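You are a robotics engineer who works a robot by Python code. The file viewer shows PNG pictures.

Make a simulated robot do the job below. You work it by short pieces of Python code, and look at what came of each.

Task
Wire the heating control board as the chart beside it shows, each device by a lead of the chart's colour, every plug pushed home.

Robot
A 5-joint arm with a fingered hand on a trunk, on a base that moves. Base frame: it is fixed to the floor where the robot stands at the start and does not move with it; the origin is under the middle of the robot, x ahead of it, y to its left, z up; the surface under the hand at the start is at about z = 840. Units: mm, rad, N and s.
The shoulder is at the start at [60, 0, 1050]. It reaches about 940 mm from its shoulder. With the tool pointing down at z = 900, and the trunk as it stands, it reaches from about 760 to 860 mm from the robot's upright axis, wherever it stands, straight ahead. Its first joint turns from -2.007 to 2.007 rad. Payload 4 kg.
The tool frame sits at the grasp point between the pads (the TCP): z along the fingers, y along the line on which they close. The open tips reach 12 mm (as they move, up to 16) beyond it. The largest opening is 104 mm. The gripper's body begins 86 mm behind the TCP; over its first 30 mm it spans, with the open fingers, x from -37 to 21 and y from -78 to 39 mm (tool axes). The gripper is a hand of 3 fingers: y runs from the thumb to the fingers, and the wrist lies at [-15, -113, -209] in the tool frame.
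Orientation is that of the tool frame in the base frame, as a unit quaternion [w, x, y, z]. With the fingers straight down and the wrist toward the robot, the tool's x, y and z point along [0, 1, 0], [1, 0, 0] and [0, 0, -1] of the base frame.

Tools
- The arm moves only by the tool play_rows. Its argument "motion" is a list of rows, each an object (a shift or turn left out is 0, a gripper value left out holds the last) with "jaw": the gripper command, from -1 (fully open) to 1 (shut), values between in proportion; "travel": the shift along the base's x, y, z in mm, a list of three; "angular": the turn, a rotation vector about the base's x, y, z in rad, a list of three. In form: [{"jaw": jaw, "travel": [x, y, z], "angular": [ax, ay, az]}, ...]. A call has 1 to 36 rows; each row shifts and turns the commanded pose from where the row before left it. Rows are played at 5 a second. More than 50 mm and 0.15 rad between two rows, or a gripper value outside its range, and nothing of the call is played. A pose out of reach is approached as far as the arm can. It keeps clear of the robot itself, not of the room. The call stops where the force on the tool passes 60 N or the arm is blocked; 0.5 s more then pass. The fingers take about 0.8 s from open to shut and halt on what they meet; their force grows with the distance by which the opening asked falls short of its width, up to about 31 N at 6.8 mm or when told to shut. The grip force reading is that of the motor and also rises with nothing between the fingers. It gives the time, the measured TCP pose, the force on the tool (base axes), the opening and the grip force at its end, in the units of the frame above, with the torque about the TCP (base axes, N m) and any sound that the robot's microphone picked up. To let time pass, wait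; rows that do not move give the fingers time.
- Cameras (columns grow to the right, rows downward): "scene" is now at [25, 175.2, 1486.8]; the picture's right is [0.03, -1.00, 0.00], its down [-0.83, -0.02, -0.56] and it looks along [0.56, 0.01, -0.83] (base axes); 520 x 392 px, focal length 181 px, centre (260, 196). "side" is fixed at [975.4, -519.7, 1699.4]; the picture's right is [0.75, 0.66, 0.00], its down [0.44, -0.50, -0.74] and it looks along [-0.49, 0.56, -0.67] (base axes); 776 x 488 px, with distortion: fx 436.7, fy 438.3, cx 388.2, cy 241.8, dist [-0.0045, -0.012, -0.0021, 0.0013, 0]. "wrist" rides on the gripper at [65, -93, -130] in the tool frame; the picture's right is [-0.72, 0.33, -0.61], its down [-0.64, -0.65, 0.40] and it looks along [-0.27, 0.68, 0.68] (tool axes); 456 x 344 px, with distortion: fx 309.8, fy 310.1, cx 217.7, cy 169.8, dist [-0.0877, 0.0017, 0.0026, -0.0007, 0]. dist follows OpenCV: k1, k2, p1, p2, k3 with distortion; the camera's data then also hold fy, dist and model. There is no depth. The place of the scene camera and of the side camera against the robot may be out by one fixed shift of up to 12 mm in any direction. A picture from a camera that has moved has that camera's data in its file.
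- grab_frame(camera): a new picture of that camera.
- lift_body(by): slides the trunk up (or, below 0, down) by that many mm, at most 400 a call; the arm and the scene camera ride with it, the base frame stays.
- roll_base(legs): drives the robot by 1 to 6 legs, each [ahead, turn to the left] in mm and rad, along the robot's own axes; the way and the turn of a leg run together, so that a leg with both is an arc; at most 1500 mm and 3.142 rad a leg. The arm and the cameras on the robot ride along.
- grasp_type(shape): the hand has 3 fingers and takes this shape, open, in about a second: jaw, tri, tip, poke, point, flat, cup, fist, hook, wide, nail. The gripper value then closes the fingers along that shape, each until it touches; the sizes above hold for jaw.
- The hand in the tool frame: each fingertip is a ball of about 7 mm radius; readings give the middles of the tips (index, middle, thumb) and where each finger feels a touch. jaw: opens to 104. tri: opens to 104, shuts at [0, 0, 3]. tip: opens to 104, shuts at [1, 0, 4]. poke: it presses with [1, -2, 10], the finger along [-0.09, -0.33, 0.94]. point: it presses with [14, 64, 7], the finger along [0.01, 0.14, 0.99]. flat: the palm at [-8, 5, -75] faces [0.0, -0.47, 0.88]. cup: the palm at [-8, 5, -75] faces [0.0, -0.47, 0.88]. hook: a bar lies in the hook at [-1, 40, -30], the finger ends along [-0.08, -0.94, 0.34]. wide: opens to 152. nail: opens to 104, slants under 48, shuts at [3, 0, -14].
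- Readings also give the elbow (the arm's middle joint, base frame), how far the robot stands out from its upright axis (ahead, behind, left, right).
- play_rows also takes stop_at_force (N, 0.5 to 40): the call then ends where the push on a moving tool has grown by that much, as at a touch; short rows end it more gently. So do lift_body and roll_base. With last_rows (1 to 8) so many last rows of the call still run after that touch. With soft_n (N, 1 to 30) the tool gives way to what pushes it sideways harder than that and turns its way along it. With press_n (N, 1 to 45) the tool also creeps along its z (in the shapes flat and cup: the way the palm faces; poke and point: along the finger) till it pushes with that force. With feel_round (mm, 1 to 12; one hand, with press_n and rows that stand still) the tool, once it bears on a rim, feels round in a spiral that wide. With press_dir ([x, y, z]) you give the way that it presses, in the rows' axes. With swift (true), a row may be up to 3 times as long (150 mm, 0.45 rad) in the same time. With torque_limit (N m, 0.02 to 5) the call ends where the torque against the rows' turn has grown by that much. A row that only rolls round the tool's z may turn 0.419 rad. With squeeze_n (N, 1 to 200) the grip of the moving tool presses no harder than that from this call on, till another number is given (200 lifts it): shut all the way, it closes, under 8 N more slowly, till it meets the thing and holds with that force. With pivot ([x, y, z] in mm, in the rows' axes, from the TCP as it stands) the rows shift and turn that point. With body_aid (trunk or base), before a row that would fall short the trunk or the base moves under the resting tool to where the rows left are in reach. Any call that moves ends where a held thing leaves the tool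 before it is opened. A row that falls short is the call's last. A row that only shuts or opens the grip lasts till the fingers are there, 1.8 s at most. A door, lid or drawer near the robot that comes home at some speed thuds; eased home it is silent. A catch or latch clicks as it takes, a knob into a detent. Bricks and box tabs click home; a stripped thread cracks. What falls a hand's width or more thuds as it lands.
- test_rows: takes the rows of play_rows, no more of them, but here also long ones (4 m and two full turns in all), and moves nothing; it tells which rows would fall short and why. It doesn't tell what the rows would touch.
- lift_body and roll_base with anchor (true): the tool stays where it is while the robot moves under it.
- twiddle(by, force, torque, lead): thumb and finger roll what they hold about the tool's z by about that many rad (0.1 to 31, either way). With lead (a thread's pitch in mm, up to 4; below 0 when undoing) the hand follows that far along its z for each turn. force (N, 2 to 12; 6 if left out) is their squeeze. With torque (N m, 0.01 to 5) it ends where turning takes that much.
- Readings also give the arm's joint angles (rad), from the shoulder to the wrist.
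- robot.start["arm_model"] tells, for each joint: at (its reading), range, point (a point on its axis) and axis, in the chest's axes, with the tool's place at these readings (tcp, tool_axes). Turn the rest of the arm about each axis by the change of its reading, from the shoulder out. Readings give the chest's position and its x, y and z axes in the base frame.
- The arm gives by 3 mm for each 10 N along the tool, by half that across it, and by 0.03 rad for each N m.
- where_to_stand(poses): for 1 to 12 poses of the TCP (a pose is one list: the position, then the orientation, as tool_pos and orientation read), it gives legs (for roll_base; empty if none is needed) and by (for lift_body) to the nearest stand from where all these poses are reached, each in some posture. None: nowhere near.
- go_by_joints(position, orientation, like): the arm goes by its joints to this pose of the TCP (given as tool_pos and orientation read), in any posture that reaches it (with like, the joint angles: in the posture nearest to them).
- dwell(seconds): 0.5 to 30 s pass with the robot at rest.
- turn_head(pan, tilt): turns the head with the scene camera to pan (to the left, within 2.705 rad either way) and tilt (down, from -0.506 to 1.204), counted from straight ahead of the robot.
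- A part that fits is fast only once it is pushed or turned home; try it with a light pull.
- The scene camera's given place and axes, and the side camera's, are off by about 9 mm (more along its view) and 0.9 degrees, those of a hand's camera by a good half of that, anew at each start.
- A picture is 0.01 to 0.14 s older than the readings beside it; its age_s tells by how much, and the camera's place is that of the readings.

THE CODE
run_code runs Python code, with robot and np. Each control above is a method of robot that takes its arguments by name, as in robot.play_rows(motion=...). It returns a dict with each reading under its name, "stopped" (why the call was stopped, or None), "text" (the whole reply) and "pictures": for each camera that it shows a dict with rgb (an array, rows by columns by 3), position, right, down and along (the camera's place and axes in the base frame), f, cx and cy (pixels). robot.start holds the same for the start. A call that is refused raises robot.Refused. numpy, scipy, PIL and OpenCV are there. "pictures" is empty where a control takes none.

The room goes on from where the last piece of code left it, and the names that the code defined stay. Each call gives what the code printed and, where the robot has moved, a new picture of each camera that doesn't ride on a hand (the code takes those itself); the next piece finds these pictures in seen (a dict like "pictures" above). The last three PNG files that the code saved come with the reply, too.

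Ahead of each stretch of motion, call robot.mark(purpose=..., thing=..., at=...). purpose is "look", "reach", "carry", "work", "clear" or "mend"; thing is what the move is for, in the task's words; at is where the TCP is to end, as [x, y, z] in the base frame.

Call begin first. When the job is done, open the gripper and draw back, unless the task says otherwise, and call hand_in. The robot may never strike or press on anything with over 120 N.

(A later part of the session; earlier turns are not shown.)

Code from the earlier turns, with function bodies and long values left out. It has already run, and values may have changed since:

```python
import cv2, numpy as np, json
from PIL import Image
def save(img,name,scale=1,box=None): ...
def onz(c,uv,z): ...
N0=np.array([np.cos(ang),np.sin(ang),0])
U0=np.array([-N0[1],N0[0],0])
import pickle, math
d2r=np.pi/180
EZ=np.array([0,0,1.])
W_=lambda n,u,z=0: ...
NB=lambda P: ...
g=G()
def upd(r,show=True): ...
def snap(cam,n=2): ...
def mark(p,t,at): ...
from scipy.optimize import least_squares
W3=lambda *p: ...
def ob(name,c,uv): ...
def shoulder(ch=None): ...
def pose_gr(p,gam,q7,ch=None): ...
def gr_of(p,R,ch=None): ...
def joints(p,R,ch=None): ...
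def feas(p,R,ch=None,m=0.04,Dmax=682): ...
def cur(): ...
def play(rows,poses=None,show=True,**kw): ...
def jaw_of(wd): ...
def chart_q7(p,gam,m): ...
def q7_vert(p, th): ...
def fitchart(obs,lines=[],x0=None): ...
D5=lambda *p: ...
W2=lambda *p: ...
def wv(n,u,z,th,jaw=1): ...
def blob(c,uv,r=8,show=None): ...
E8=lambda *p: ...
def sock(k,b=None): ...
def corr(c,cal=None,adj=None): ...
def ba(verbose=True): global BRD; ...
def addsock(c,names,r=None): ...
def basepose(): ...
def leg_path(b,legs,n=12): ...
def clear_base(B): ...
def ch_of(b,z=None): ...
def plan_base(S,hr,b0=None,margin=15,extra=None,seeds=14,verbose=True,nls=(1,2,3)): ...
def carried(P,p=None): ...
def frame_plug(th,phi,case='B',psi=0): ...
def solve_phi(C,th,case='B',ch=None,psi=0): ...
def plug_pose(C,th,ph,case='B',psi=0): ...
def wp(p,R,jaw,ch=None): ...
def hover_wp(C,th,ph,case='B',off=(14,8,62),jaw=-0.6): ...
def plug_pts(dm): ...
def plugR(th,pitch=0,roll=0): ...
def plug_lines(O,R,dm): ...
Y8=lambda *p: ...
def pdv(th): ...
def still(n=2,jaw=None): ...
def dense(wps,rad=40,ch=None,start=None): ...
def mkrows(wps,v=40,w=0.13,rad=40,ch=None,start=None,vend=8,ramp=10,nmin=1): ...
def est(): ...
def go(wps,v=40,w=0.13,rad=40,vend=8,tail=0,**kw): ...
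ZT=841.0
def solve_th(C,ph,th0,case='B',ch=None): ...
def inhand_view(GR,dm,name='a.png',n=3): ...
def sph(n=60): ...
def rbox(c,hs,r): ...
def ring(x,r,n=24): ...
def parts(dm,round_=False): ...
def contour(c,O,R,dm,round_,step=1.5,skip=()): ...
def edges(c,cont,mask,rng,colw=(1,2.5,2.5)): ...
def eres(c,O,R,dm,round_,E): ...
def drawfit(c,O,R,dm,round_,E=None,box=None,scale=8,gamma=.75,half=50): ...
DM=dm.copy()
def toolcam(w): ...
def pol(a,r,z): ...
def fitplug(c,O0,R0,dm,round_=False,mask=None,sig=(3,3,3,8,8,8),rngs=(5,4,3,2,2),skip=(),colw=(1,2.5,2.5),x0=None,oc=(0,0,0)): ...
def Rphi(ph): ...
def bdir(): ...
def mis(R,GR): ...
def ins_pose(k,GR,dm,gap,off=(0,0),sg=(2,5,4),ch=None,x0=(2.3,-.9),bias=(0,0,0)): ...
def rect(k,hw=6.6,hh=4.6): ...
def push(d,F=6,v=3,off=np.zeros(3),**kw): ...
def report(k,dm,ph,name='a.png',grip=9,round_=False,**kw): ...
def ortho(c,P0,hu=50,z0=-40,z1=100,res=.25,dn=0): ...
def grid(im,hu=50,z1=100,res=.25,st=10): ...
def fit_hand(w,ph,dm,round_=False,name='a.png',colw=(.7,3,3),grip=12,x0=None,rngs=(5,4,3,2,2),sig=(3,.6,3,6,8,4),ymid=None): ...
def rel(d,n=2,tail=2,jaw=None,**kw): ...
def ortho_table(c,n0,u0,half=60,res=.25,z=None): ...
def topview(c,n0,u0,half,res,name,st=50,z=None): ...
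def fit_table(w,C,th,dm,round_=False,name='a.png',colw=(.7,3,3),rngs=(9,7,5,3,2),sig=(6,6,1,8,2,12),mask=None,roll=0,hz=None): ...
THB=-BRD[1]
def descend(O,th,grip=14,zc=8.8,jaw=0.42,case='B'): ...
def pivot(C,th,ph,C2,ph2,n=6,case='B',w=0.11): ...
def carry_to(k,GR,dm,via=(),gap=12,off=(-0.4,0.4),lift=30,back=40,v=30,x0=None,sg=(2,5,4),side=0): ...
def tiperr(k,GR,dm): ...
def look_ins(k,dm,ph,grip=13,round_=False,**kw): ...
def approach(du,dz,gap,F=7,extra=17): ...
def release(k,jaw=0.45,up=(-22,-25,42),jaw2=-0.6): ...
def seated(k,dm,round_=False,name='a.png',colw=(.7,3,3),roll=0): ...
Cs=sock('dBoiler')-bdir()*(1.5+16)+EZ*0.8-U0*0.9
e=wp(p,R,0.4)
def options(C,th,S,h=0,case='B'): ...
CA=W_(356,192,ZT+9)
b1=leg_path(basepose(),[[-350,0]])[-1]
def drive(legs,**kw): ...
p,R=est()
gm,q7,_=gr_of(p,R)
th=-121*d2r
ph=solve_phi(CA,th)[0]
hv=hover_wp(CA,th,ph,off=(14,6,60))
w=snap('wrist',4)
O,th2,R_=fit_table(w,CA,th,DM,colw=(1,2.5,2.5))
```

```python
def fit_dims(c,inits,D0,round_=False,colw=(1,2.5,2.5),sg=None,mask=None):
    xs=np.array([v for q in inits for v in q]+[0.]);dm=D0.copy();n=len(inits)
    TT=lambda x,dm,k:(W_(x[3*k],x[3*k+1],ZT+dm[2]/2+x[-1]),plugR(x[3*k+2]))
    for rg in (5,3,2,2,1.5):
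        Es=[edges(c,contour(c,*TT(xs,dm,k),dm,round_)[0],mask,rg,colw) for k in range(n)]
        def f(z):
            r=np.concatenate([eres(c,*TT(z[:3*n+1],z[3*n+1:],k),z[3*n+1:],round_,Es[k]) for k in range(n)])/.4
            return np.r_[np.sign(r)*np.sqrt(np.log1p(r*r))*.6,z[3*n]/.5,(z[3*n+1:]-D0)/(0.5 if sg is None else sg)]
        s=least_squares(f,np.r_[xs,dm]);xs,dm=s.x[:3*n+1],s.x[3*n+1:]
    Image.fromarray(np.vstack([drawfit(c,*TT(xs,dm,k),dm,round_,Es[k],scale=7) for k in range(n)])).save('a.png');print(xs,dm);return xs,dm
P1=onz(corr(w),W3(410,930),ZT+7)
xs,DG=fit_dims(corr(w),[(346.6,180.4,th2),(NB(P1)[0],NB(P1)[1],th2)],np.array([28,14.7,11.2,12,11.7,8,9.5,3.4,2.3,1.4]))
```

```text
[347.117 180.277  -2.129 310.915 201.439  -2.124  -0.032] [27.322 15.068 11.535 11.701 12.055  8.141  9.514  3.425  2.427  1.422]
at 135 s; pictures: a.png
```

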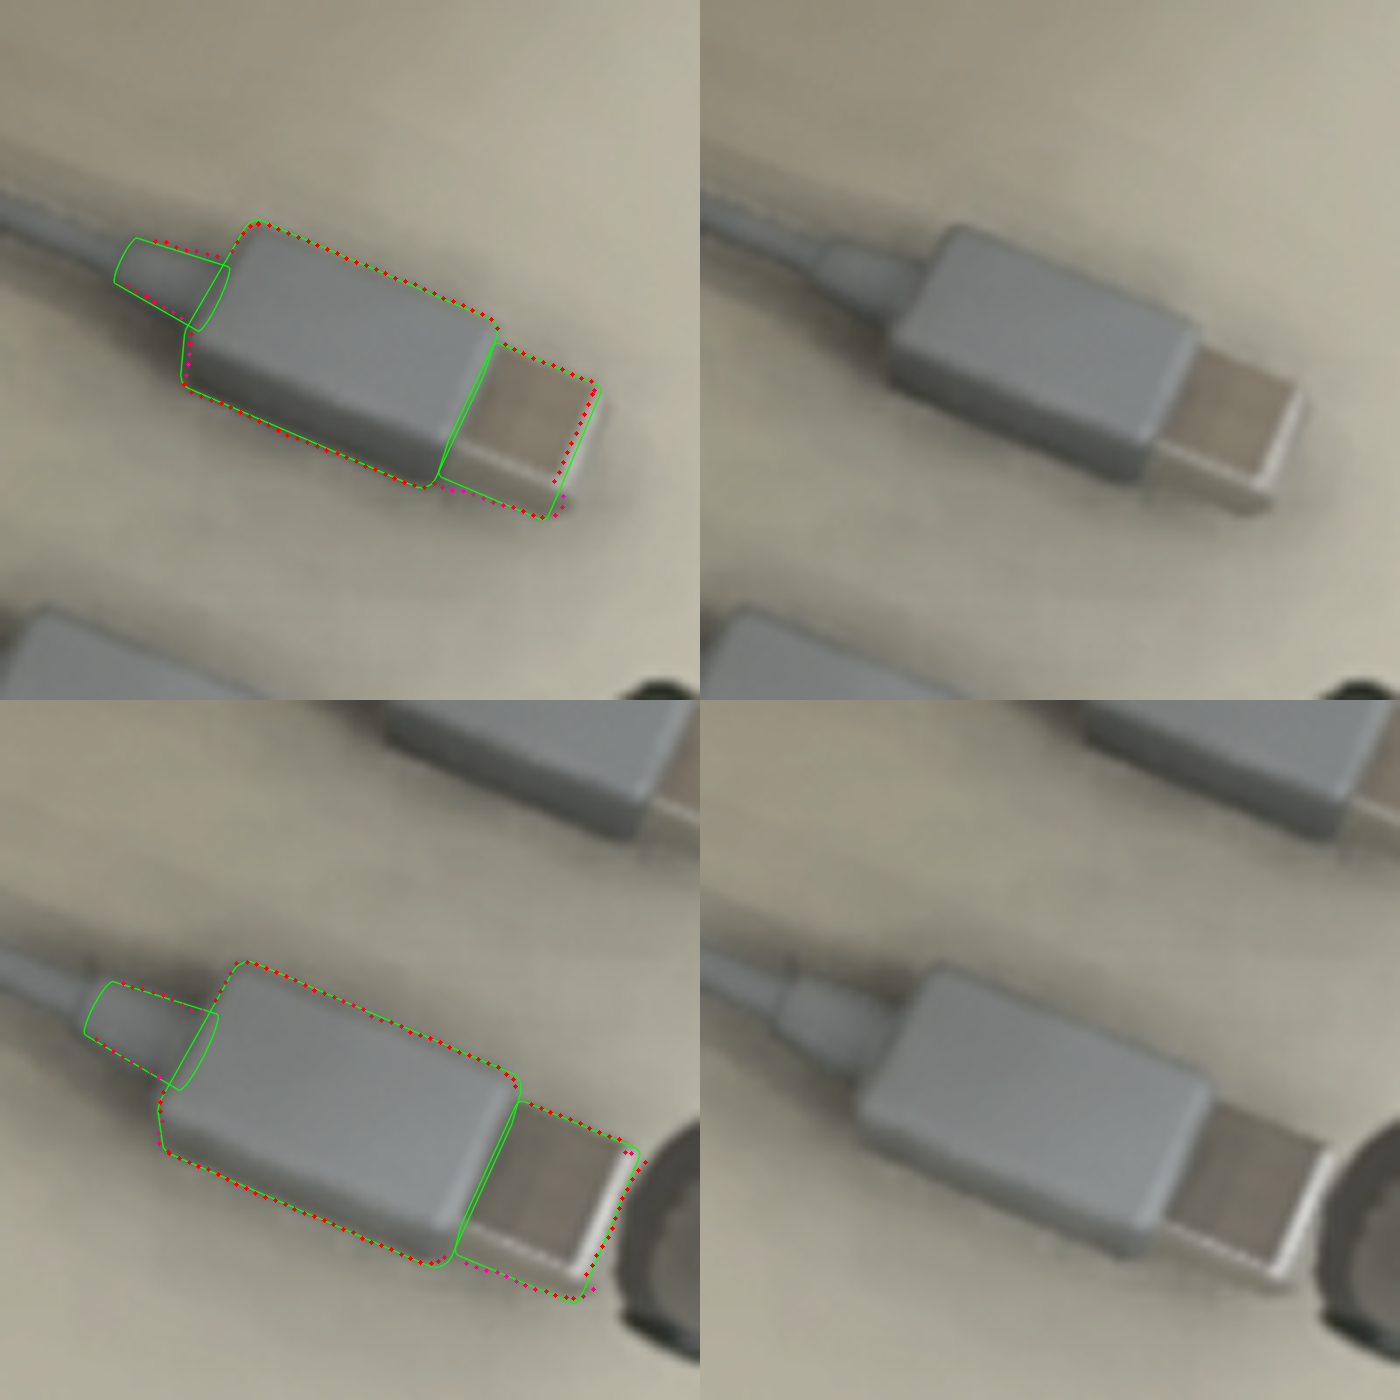

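```python
DG=np.array([27.3,15.0,11.5,12.0,12.0,8.1,9.5,3.4,2.4,1.4]);CG=(1,2.5,2.5)
O=W_(347.1,180.3,ZT+5.7);th2=-2.129
C,ph=descend(O,th2,grip=14.5);print(ph/d2r,g.r.get('touch'))
play([{'jaw':1}],squeeze_n=3)
mark('carry','grey lead',sock('dHallT')-N0*35)
t2=pivot(C,th2,ph,W_(410,225,ZT+8.5),34*d2r)
play(still(2,1),squeeze_n=200)
w=snap('wrist',1);GR=fit_hand(w,34*d2r,DG,grip=14,colw=CG)
legs=plan_base(np.array([285,-45]),(-6,6))
```

```text
t 137.1 stop: None | tcp nuz [354.9 191.2 852.6] F nuz [-0.1 -0.6  2.5] w 29.7 gf 0.1 | base [-167.   203.2 1129.4] -18.6 q [-0.271  0.623  2.375 -0.611  0.646]
   >> touch: [-, -, [-4.7, -23.7, 10.6]] | joints allow a turn about the tool's z of: [0.0, 0.0]
   err nuz [ 0.2  0.7 -0. ] rot [-0.05  0.15  0.34]
-24.329507258719232 [None, None, [-4.7, -23.7, 10.6]]
t 137.8 stop: None | tcp nuz [354.9 191.3 852.7] F nuz [0.2 0.6 3.7] w 16.5 gf 0.0 | base [-167.1  203.3 1129.4] -18.6 q [-0.271  0.623  2.375 -0.613  0.646]
   >> mean force: [0.29, -0.39, 3.48] | touch: [[-4.9, 15.3, 11.6], -, [-4.8, -18.6, 11.3]] | joints allow a turn about the tool's z of: [0.0, 0.0]
t 141.6 stop: None | tcp nuz [410.  227.2 851.9] F nuz [-1.7 -0.9  5.3] w 6.4 gf 2.5 | base [-166.7  202.3 1129.1] -18.6 q [-0.44   0.686  2.206 -0.599 -0.84 ]
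   >> touch: [[1.3, 5.5, 6.1], -, [2.3, -14.6, 7.9]] | joints allow a turn about the tool's z of: [0.0, 0.0]
   err nuz [ 0.2  0.4 -0.6] rot [ 0.1  -0.01 -0.03]
t 142.4 stop: None | tcp nuz [409.9 227.5 852.8] F nuz [ 0.6 -0.7  4. ] w 5.2 gf 30.9 | base [-166.5  202.3 1129. ] -18.6 q [-0.44   0.688  2.206 -0.602 -0.84 ]
   >> mean force: [-0.52, -1.33, 4.35] | touch: [[0.9, 6.4, 3.6], -, [1.9, -9.8, 2.9]] | joints allow a turn about the tool's z of: [0.0, 0.0]
pinch in plug [-15.6   0.2   2.4] phi 32.0 yaw 1.3 roll -0.7 rms 0.30 n 44 tip(tool) [-21.6  -1.2  20. ] ys [-2.  -1.2 -1.7]
legs [[269.2, -0.546], [199.7, 0.766]] cost 8.6 end [225. -39.] -6.0 clear 18.0
at 142 s; pictures: scene, side, a.png
```

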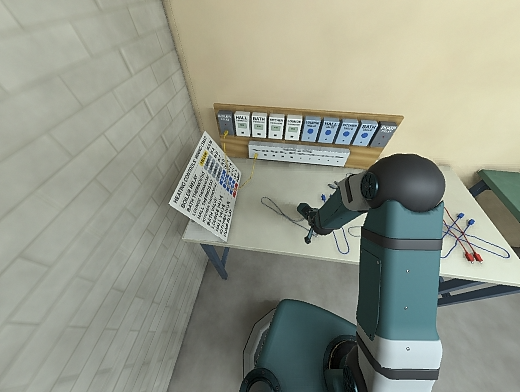

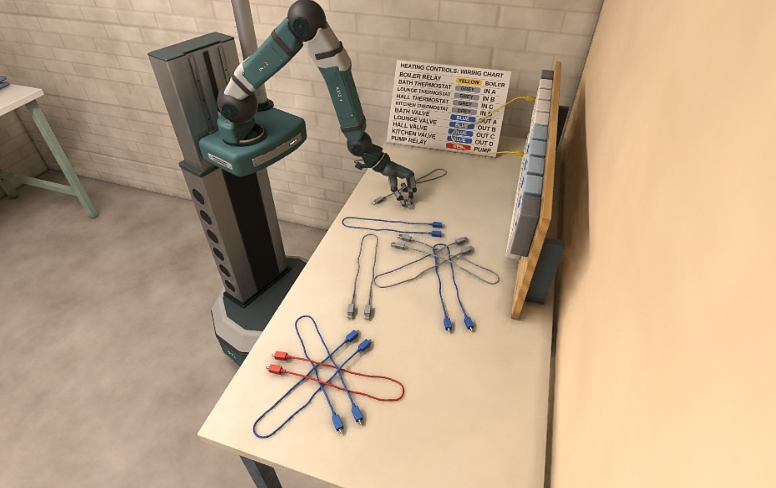

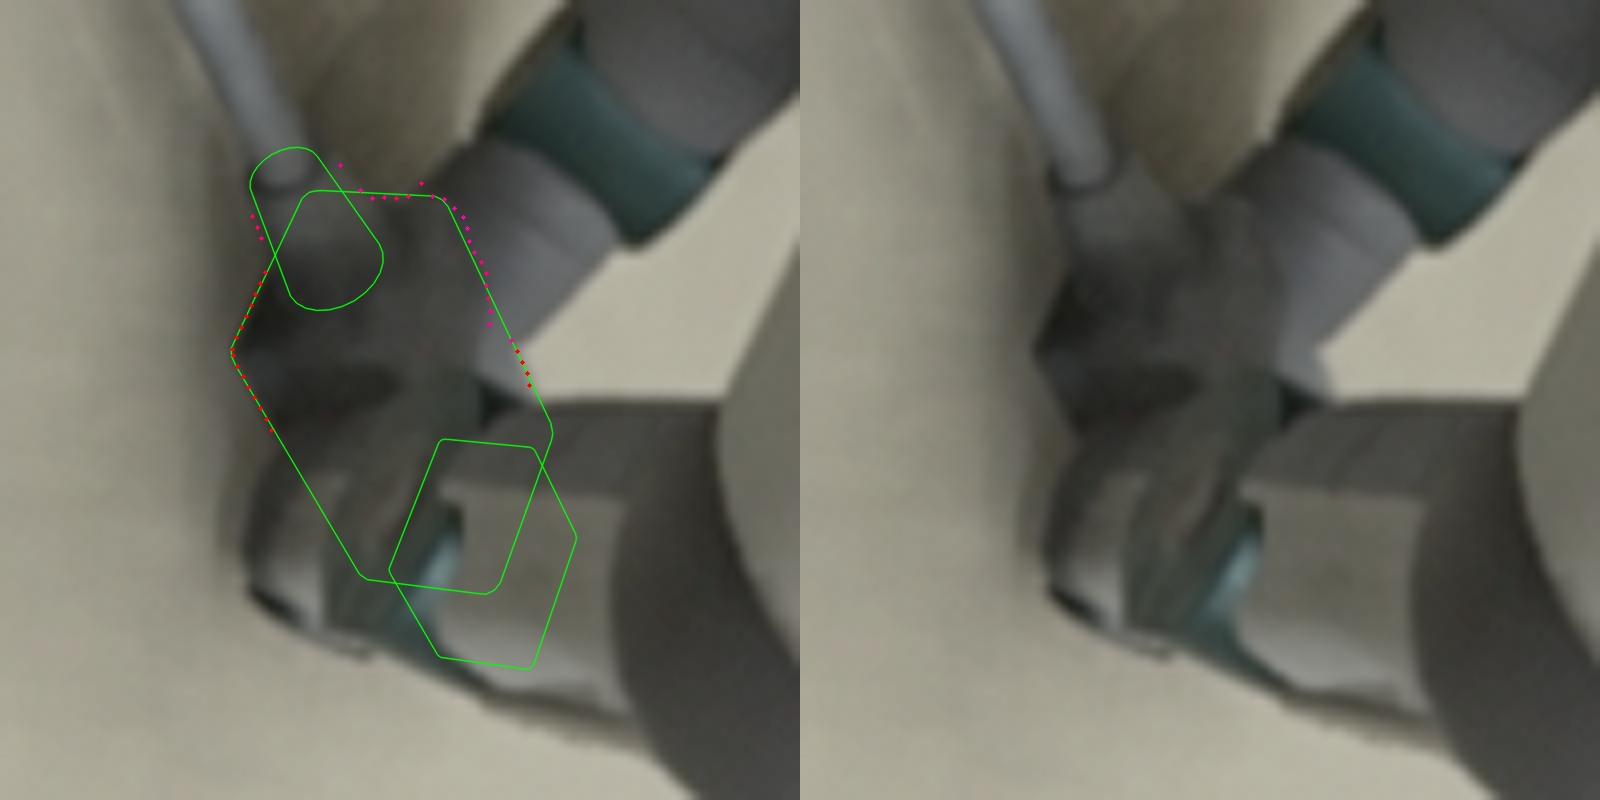

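```python
def polS(a,r,z):
    S=NB(shoulder());return W_(S[0]+r*math.cos(a*d2r),S[1]+r*math.sin(a*d2r),z)
p,R=est();gm,q7,_=gr_of(p,R)
go([(p+EZ*50,gm,q7,1),(polS(18,540,1150),gm,q7,1),(polS(28,490,1455),gm,q7,1)],v=42,rad=[30,150],vend=4)
print(np.c_[carried(leg_path(basepose(),legs,3))].round())
drive(legs)
w=snap('wrist',1);GR=fit_hand(w,30*d2r,DG,grip=15,colw=CG)
s_=snap('side',1);save(s_['rgb'],'b.png',4,(330,0,600,300))
```

```text
t 146.5 stop: None | tcp nuz [ 322.9  414.  1454.1] F nuz [ 0.1  0.9 -0.9] w 5.1 gf 14.2 | base [-166.2  202.4 1129. ] -18.6 q [-0.848 -0.051  1.241  1.098 -0.834]
   >> touch: [[1.6, 6.7, 4.4], -, [-0.5, -9.1, 2.6]] | joints allow a turn about the tool's z of: [0.0, 0.0]
   err nuz [-0.1  0.8 -0.9] rot [ 0.3  -0.17 -0.17]
[[ 323.  414. 1454.]
 [ 435.  286. 1454.]
 [ 522.  139. 1454.]
 [ 581.  -20. 1454.]
 [ 632.   70. 1454.]
 [ 657.  171. 1454.]
 [ 657.  275. 1454.]]
t 150.6 stop: None | tcp nuz [ 664.   264.4 1455.4] F nuz [0.2 1.  0.1] w 6.0 gf 14.1 | base [ 227.8  -44.  1129.2] -6.8 q [-0.848 -0.051  1.244  1.098 -0.834]
   >> touch: [[1.5, 6.3, 4.1], -, [2.0, -9.4, 2.6]]
pinch in plug [-15.1   0.2   2.8] phi 26.2 yaw -1.9 roll 3.5 rms 0.49 n 52 tip(tool) [-22.5  -2.5  17.9] ys [-2.  -1.2 -1.6]
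at 152 s; pictures: scene, side, a.png, b.png
```

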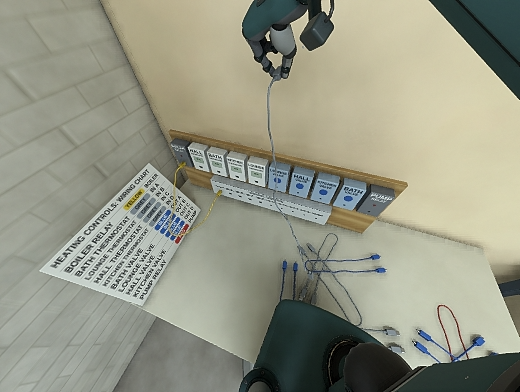

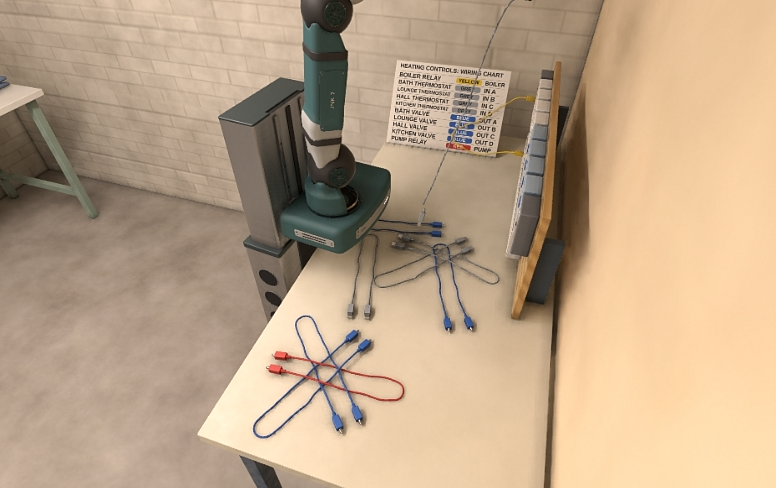

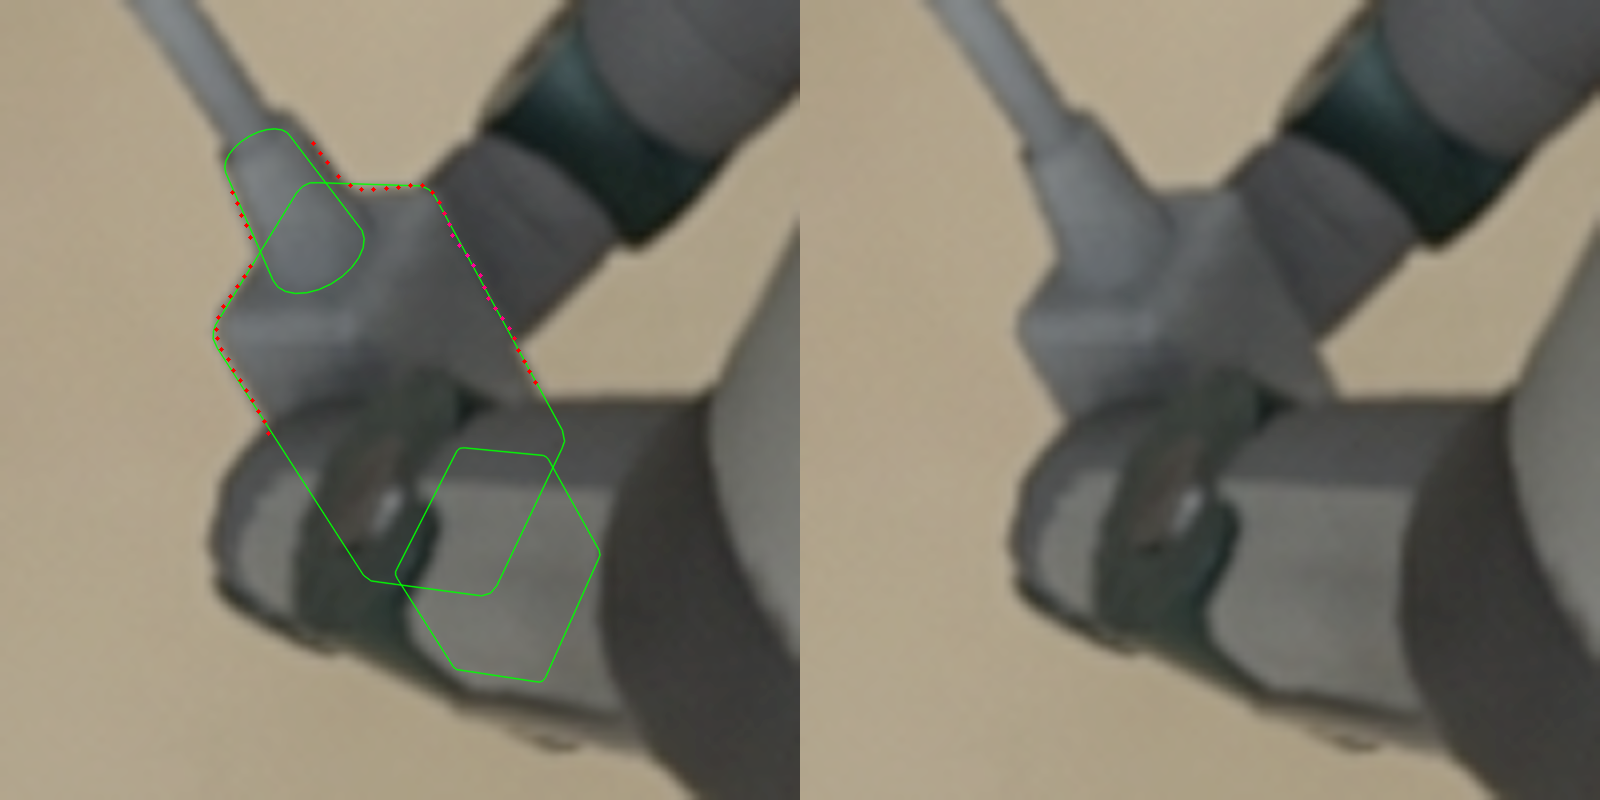

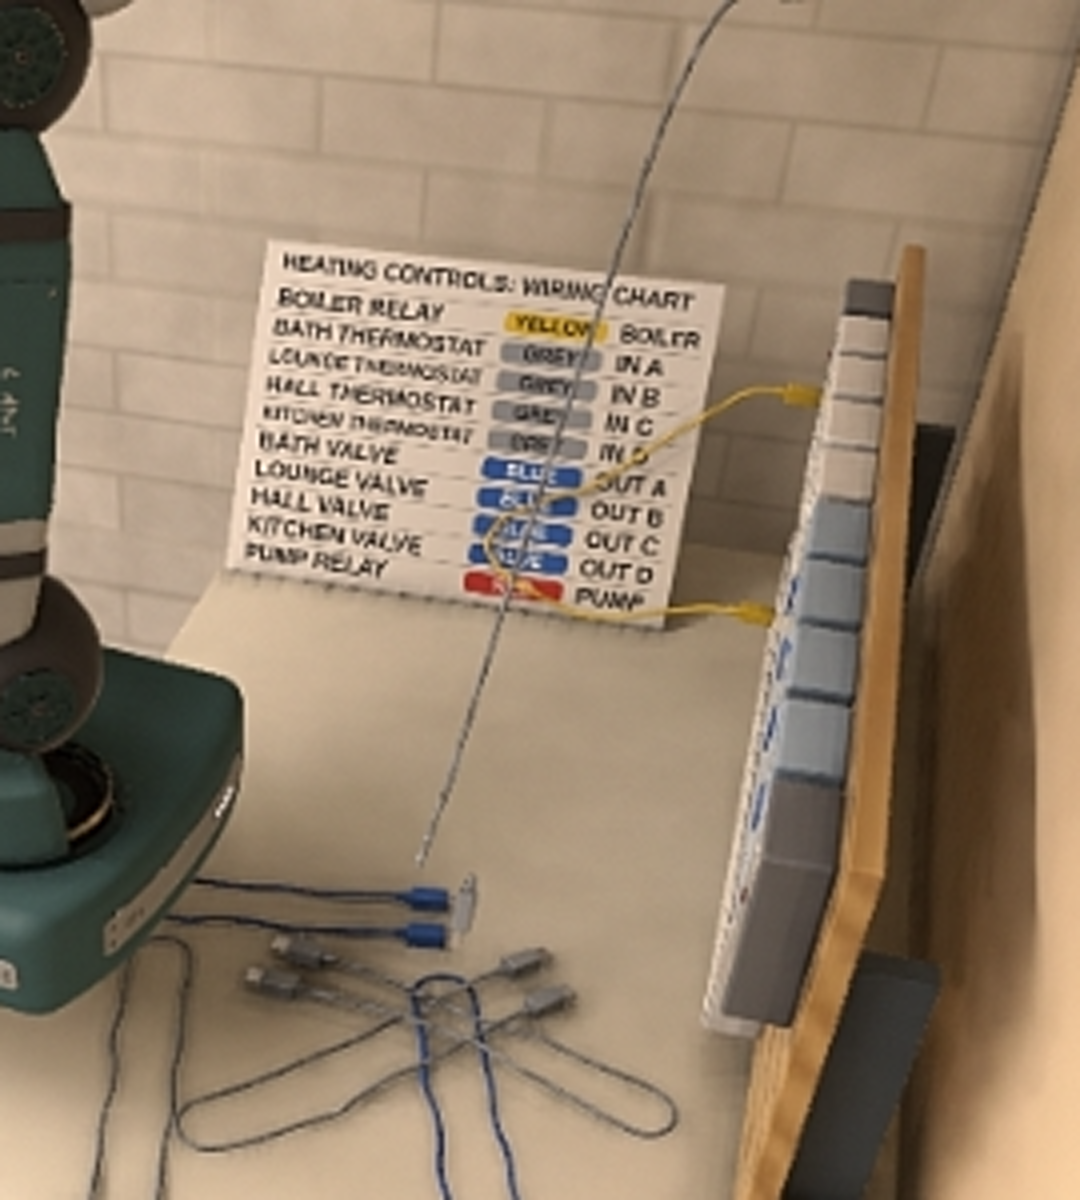

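```python
DG[7:9]=4.1,2.8
GR=fit_hand(w,27*d2r,DG,grip=15,colw=CG,name=None)
p,R=est();gm,q7,_=gr_of(p,R)
go([(W_(672,335,1440),gm,q7,1),(W_(672,345,1402),gm,q7,1)],v=20,rad=30,tail=4)
carry_to('dHallT',GR,DG,via=[(W_(575,400,1280),gm,q7,1),(W_(570,460,1150),gm,q7,1)],lift=0,off=(0,0.8),back=45,side=-25,v=34,gap=13)
GR,w=look_ins('dHallT',DG,26*d2r,grip=15,colw=CG)
s_=snap('side',1);topview(s_,560,400,200,.5,'c.png');
```

```text
pinch in plug [-15.    0.3   2.7] phi 26.5 yaw -3.4 roll 3.2 rms 0.28 n 51 tip(tool) [-22.4  -3.3  17.9] ys [-2.  -1.2 -1.6]
t 158.1 stop: None | tcp nuz [ 672.3  345.1 1401.4] F nuz [ 0.   0.3 -0.3] w 6.0 gf 14.1 | base [ 228.1  -43.8 1129.2] -6.8 q [-0.948  0.068  1.272  0.949 -0.833]
   >> mean force: [0.2, 0.14, -0.31] | touch: [[-0.4, 4.4, 3.1], -, [-6.7, -9.4, 1.7]] | joints allow a turn about the tool's z of: [0.0, 0.0]
   err nuz [ 0.3  0.1 -0.6] rot [-0.03 -0.04 -0.15]
planned mis [-0.1  1.3 -0.8]
t 162.1 stop: stopped in row 18: the held thing left the tool; the commanded pose is now the measured one | tcp nuz [ 673.1  577.9 1048.8] F nuz [-0.  -0.1  0.6] w 2.0 gf 31.3 | base [ 228.4  -43.7 1129.2] -6.8 q [-1.157  0.768  1.189  0.454 -0.761]
   >> joints allow a turn about the tool's z of: [0.0, 0.0] | heard: thud | stopped in row 18: the held thing left the tool; the commanded pose is now the measured one
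   err nuz [-27.3 -16.1  -1.6] rot [-0.04  0.08  1.1 ]
pinch in plug [-17.2  -0.    4.1] phi 31.7 yaw -0.5 roll -2.1 rms 0.24 n 42 tip(tool) [-22.2  -4.1  22.3] ys [-6.2 -1.2]
tip-socket nuz [-38.4 -16.4  -4.9] mis [-5.6 -4.   3. ] cam-tcp [1.8 0.8 0.1] cmd-tcp None
at 162 s; pictures: scene, side, a.png, b.png, c.png
```

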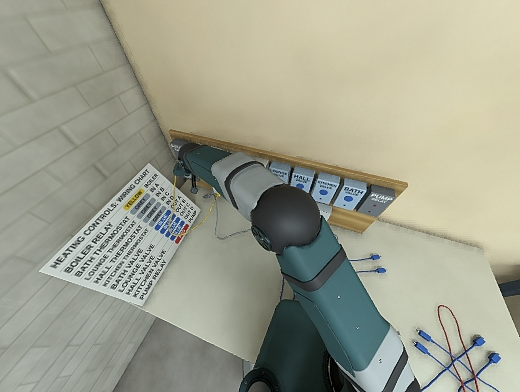

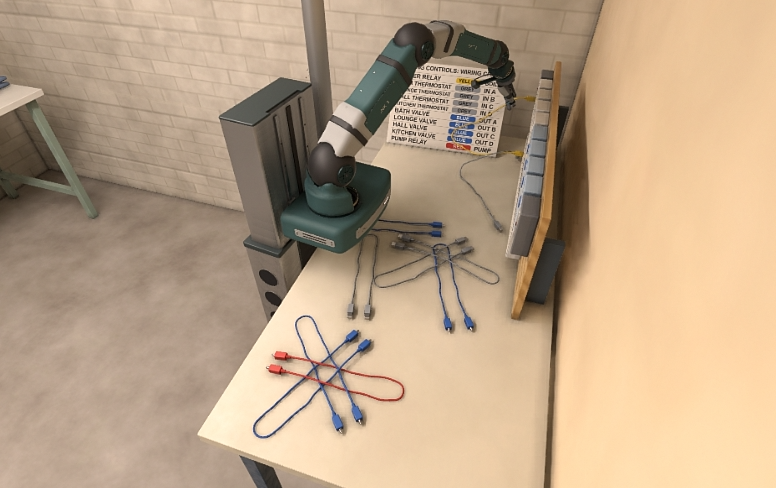

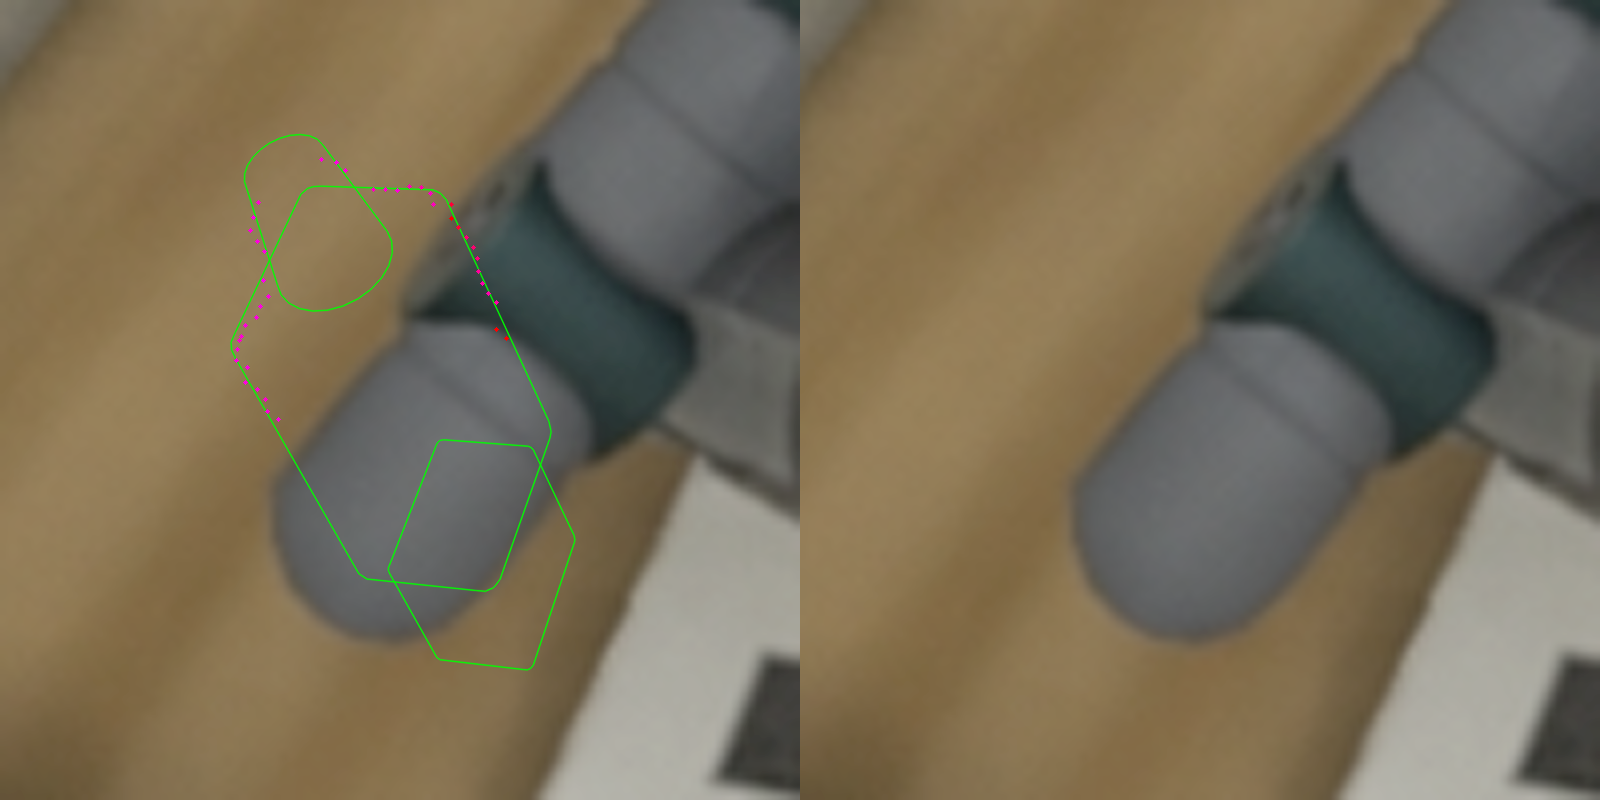

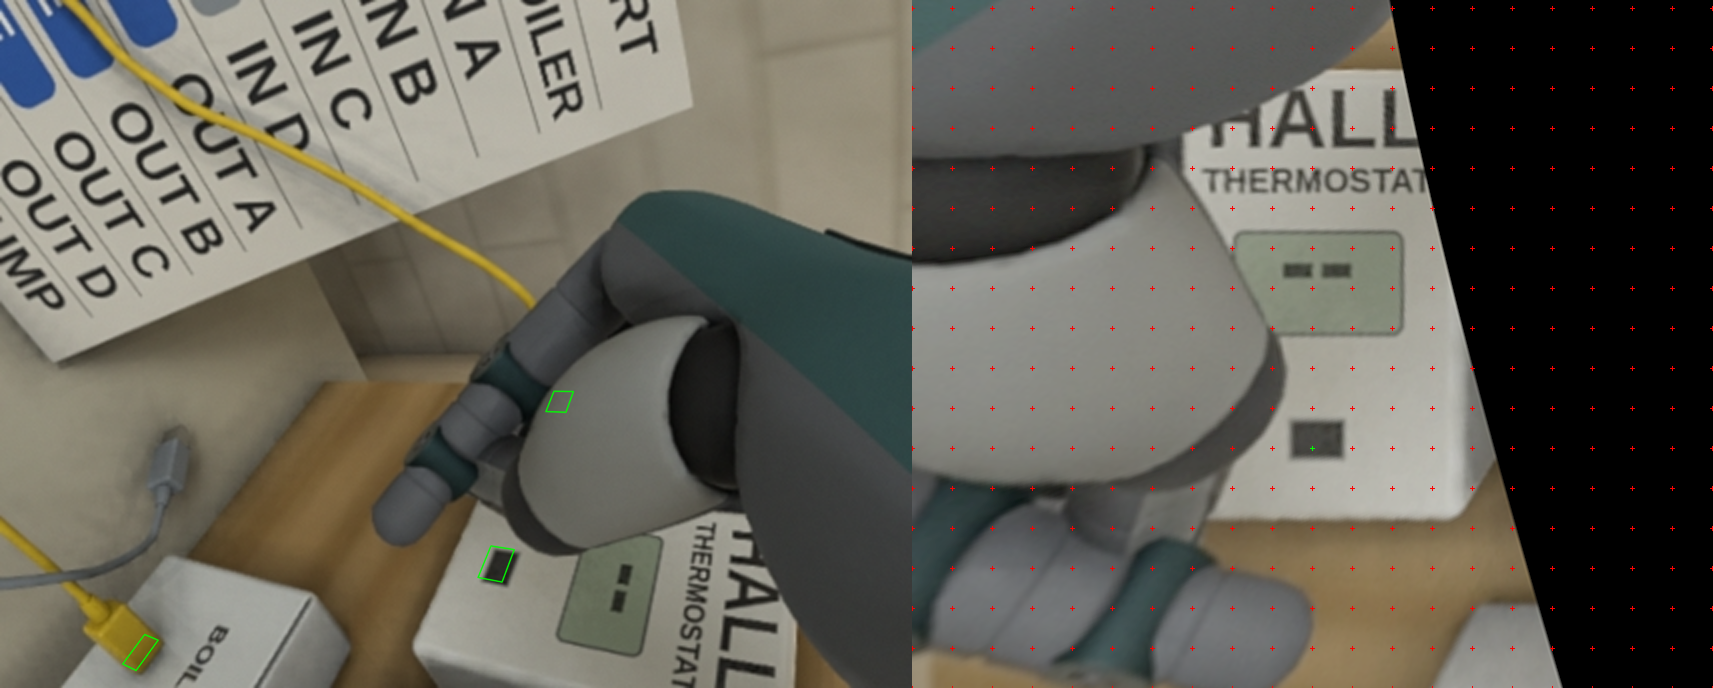

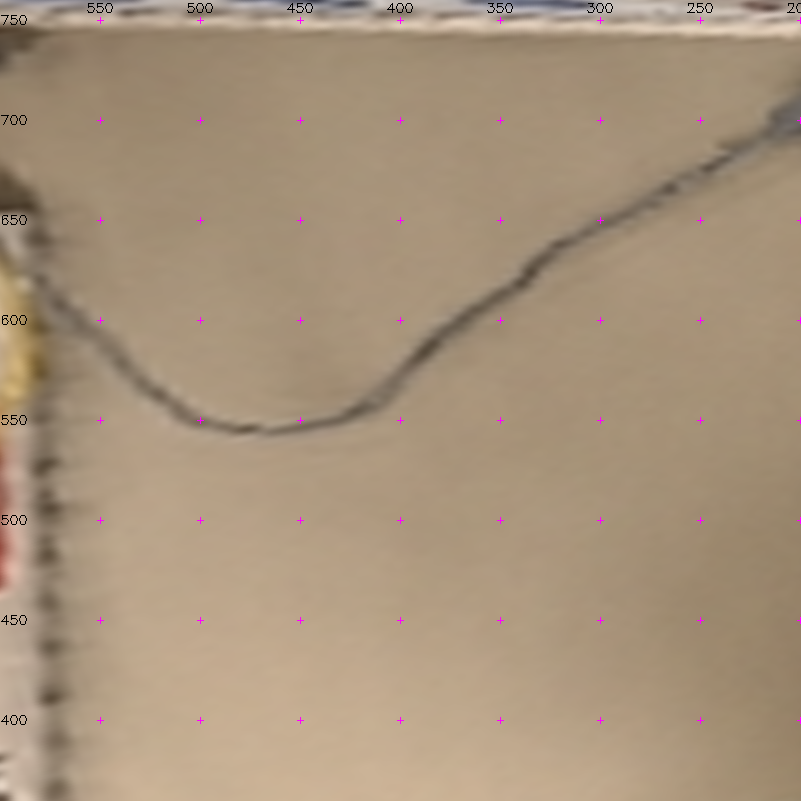

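```python
for l in g.log:
    if l.get('shape')=='tip' and l['time_s']>49 and 'fingertips' in l and l['gripper_force']>1: print(l['time_s'],'gf',l['gripper_force'],'w',l['grip_width'],l['fingertips'][0],l['fingertips'][2],l.get('touch'))
s_=snap('side',3);c_=snap('scene',3)
Image.fromarray(np.hstack([topview(s_,600,420,300,.7,None),topview(c_,600,420,300,.7,None)])).save('a.png')
w=snap('wrist',3);save(w['rgb'],'b.png',6,(0,170,200,344))
Pd=onz(corr(w),W2(168,462),ZT+8);print(NB(Pd),NB(onz(corr(w),W2(176,435),ZT+8)),NB(onz(corr(w),W2(163,505),ZT+6)))
```

```text
50.2 gf 3.5 w 12.0 [0.9, 12.5, 3.9] [0.3, -15.7, 3.4] [[1.3, 5.7, 3.9], None, [0.3, -11.5, 4.9]]
52.1 gf 2.9 w 11.9 [0.9, 12.5, 3.9] [0.3, -15.7, 3.4] [[1.4, 6.9, 3.8], None, [0.0, -8.9, 3.3]]
53.0 gf 13.6 w 12.0 [0.7, 10.9, 4.1] [0.5, -12.4, 3.1] [[1.3, 6.7, 2.9], None, [-0.1, -8.6, 3.2]]
54.7 gf 13.9 w 12.0 [0.7, 10.9, 4.1] [0.5, -12.4, 3.1] [[0.6, 6.3, 2.2], None, [-0.1, -7.4, 2.8]]
62.0 gf 14.0 w 10.2 [0.8, 10.0, 4.7] [-0.5, -14.9, 2.7] [[0.8, 7.2, 3.8], None, [0.0, -9.2, 2.9]]
63.1 gf 13.8 w 11.2 [0.9, 10.0, 3.6] [-0.5, -14.9, 2.7] [[1.7, 6.2, 2.5], None, [0.8, -9.1, 2.9]]
74.3 gf 14.5 w 6.9 [1.1, 8.8, 2.7] [-7.6, -13.2, 1.8] [[0.3, 4.9, 2.4], None, [-5.3, -9.6, 2.5]]
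77.1 gf 26.5 w 9.2 [0.7, 9.5, 3.3] [1.6, -14.3, 2.7] [[0.9, 6.3, 3.5], None, [1.0, -8.6, 2.8]]
78.6 gf 14.0 w 10.7 [4.2, 10.3, 4.1] [-1.6, -13.1, 2.8] [[2.8, 6.2, 4.4], None, [-0.2, -7.9, 2.7]]
82.7 gf 30.6 w 9.4 [1.2, 9.9, 3.4] [2.5, -13.4, 2.6] [[1.0, 6.0, 3.5], None, [2.0, -8.5, 3.2]]
84.5 gf 31.0 w 9.1 [2.1, 8.5, 3.1] [2.7, -13.6, 3.2] [[1.9, 4.5, 3.1], None, [1.6, -10.3, 3.2]]
85.8 gf 31.2 w 8.8 [1.3, 8.6, 2.6] [-0.9, -13.5, 2.3] [[1.5, 6.4, 2.5], None, [1.3, -8.9, 2.6]]
86.9 gf 31.3 w 8.2 [1.3, 8.6, 2.6] [-1.0, -14.1, 2.7] [[0.2, 6.5, 2.9], None, [-0.2, -8.9, 3.1]]
88.2 gf 31.2 w 8.1 [1.3, 8.6, 2.6] [-1.6, -14.4, 2.9] [[1.3, 5.7, 2.9], None, [-0.7, -8.0, 3.0]]
98.8 gf 2.8 w 6.9 [1.6, 11.7, 5.0] [-0.5, -14.4, 2.8] [[1.0, 7.2, 5.3], None, [0.5, -8.2, 3.2]]
103.0 gf 3.0 w 8.1 [0.4, 10.9, 4.7] [0.6, -13.8, 3.1] [[1.3, 5.9, 3.9], None, [1.2, -8.9, 2.8]]
103.9 gf 30.8 w 6.7 [1.5, 9.4, 3.9] [0.2, -11.5, 3.5] [[0.7, 7.2, 4.1], None, [1.0, -8.0, 3.0]]
106.2 gf 30.7 w 6.6 [1.5, 9.4, 3.9] [0.2, -11.5, 3.5] [[0.7, 6.9, 4.4], None, [1.6, -7.8, 3.0]]
108.4 gf 30.4 w 6.5 [1.5, 9.4, 3.9] [1.3, -11.3, 1.9] [[0.7, 8.2, 3.4], None, [0.2, -6.8, 3.6]]
110.3 gf 30.6 w 6.6 [1.5, 9.4, 3.9] [2.2, -11.2, 2.7] [[0.7, 6.9, 3.1], None, [2.5, -8.6, 3.0]]
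111.4 gf 31.1 w 6.0 [1.5, 9.4, 3.9] [1.7, -11.4, 3.0] [[1.0, 6.8, 3.2], None, [0.6, -7.5, 2.3]]
120.0 gf 30.8 w 5.6 [1.1, 11.4, 4.6] [-0.1, -12.2, 2.8] [[1.0, 6.8, 4.2], None, [-0.1, -7.3, 3.2]]
122.0 gf 31.2 w 6.1 [1.1, 11.4, 4.6] [2.1, -12.1, 2.5] [[1.1, 7.2, 3.6], None, [2.1, -7.8, 2.6]]
123.2 gf 30.8 w 5.7 [1.1, 11.4, 4.6] [-0.1, -11.9, 3.9] [[1.4, 7.2, 4.4], None, [0.8, -6.9, 2.5]]
141.6 gf 2.5 w 6.4 [1.6, 9.0, 3.6] [-0.2, -15.5, 4.4] [[1.3, 5.5, 6.1], None, [2.3, -14.6, 7.9]]
142.4 gf 30.9 w 5.2 [1.6, 9.0, 3.6] [-0.4, -13.1, 3.4] [[0.9, 6.4, 3.6], None, [1.9, -9.8, 2.9]]
146.5 gf 14.2 w 5.1 [2.4, 9.8, 4.8] [-1.5, -14.5, 3.1] [[1.6, 6.7, 4.4], None, [-0.5, -9.1, 2.6]]
150.6 gf 14.1 w 6.0 [0.9, 9.5, 3.9] [2.3, -13.4, 3.5] [[1.5, 6.3, 4.1], None, [2.0, -9.4, 2.6]]
158.1 gf 14.1 w 6.0 [1.0, 7.6, 3.7] [-10.5, -12.7, 1.9] [[-0.4, 4.4, 3.1], None, [-6.7, -9.4, 1.7]]
162.1 gf 31.3 w 2.0 [6.3, -24.4, -11.0] [-4.3, 12.0, -6.4] None
[731.862 608.247 849.   ] [724.437 620.957 849.   ] [748.162 592.263 847.   ]
at 162 s; pictures: a.png, b.png
```

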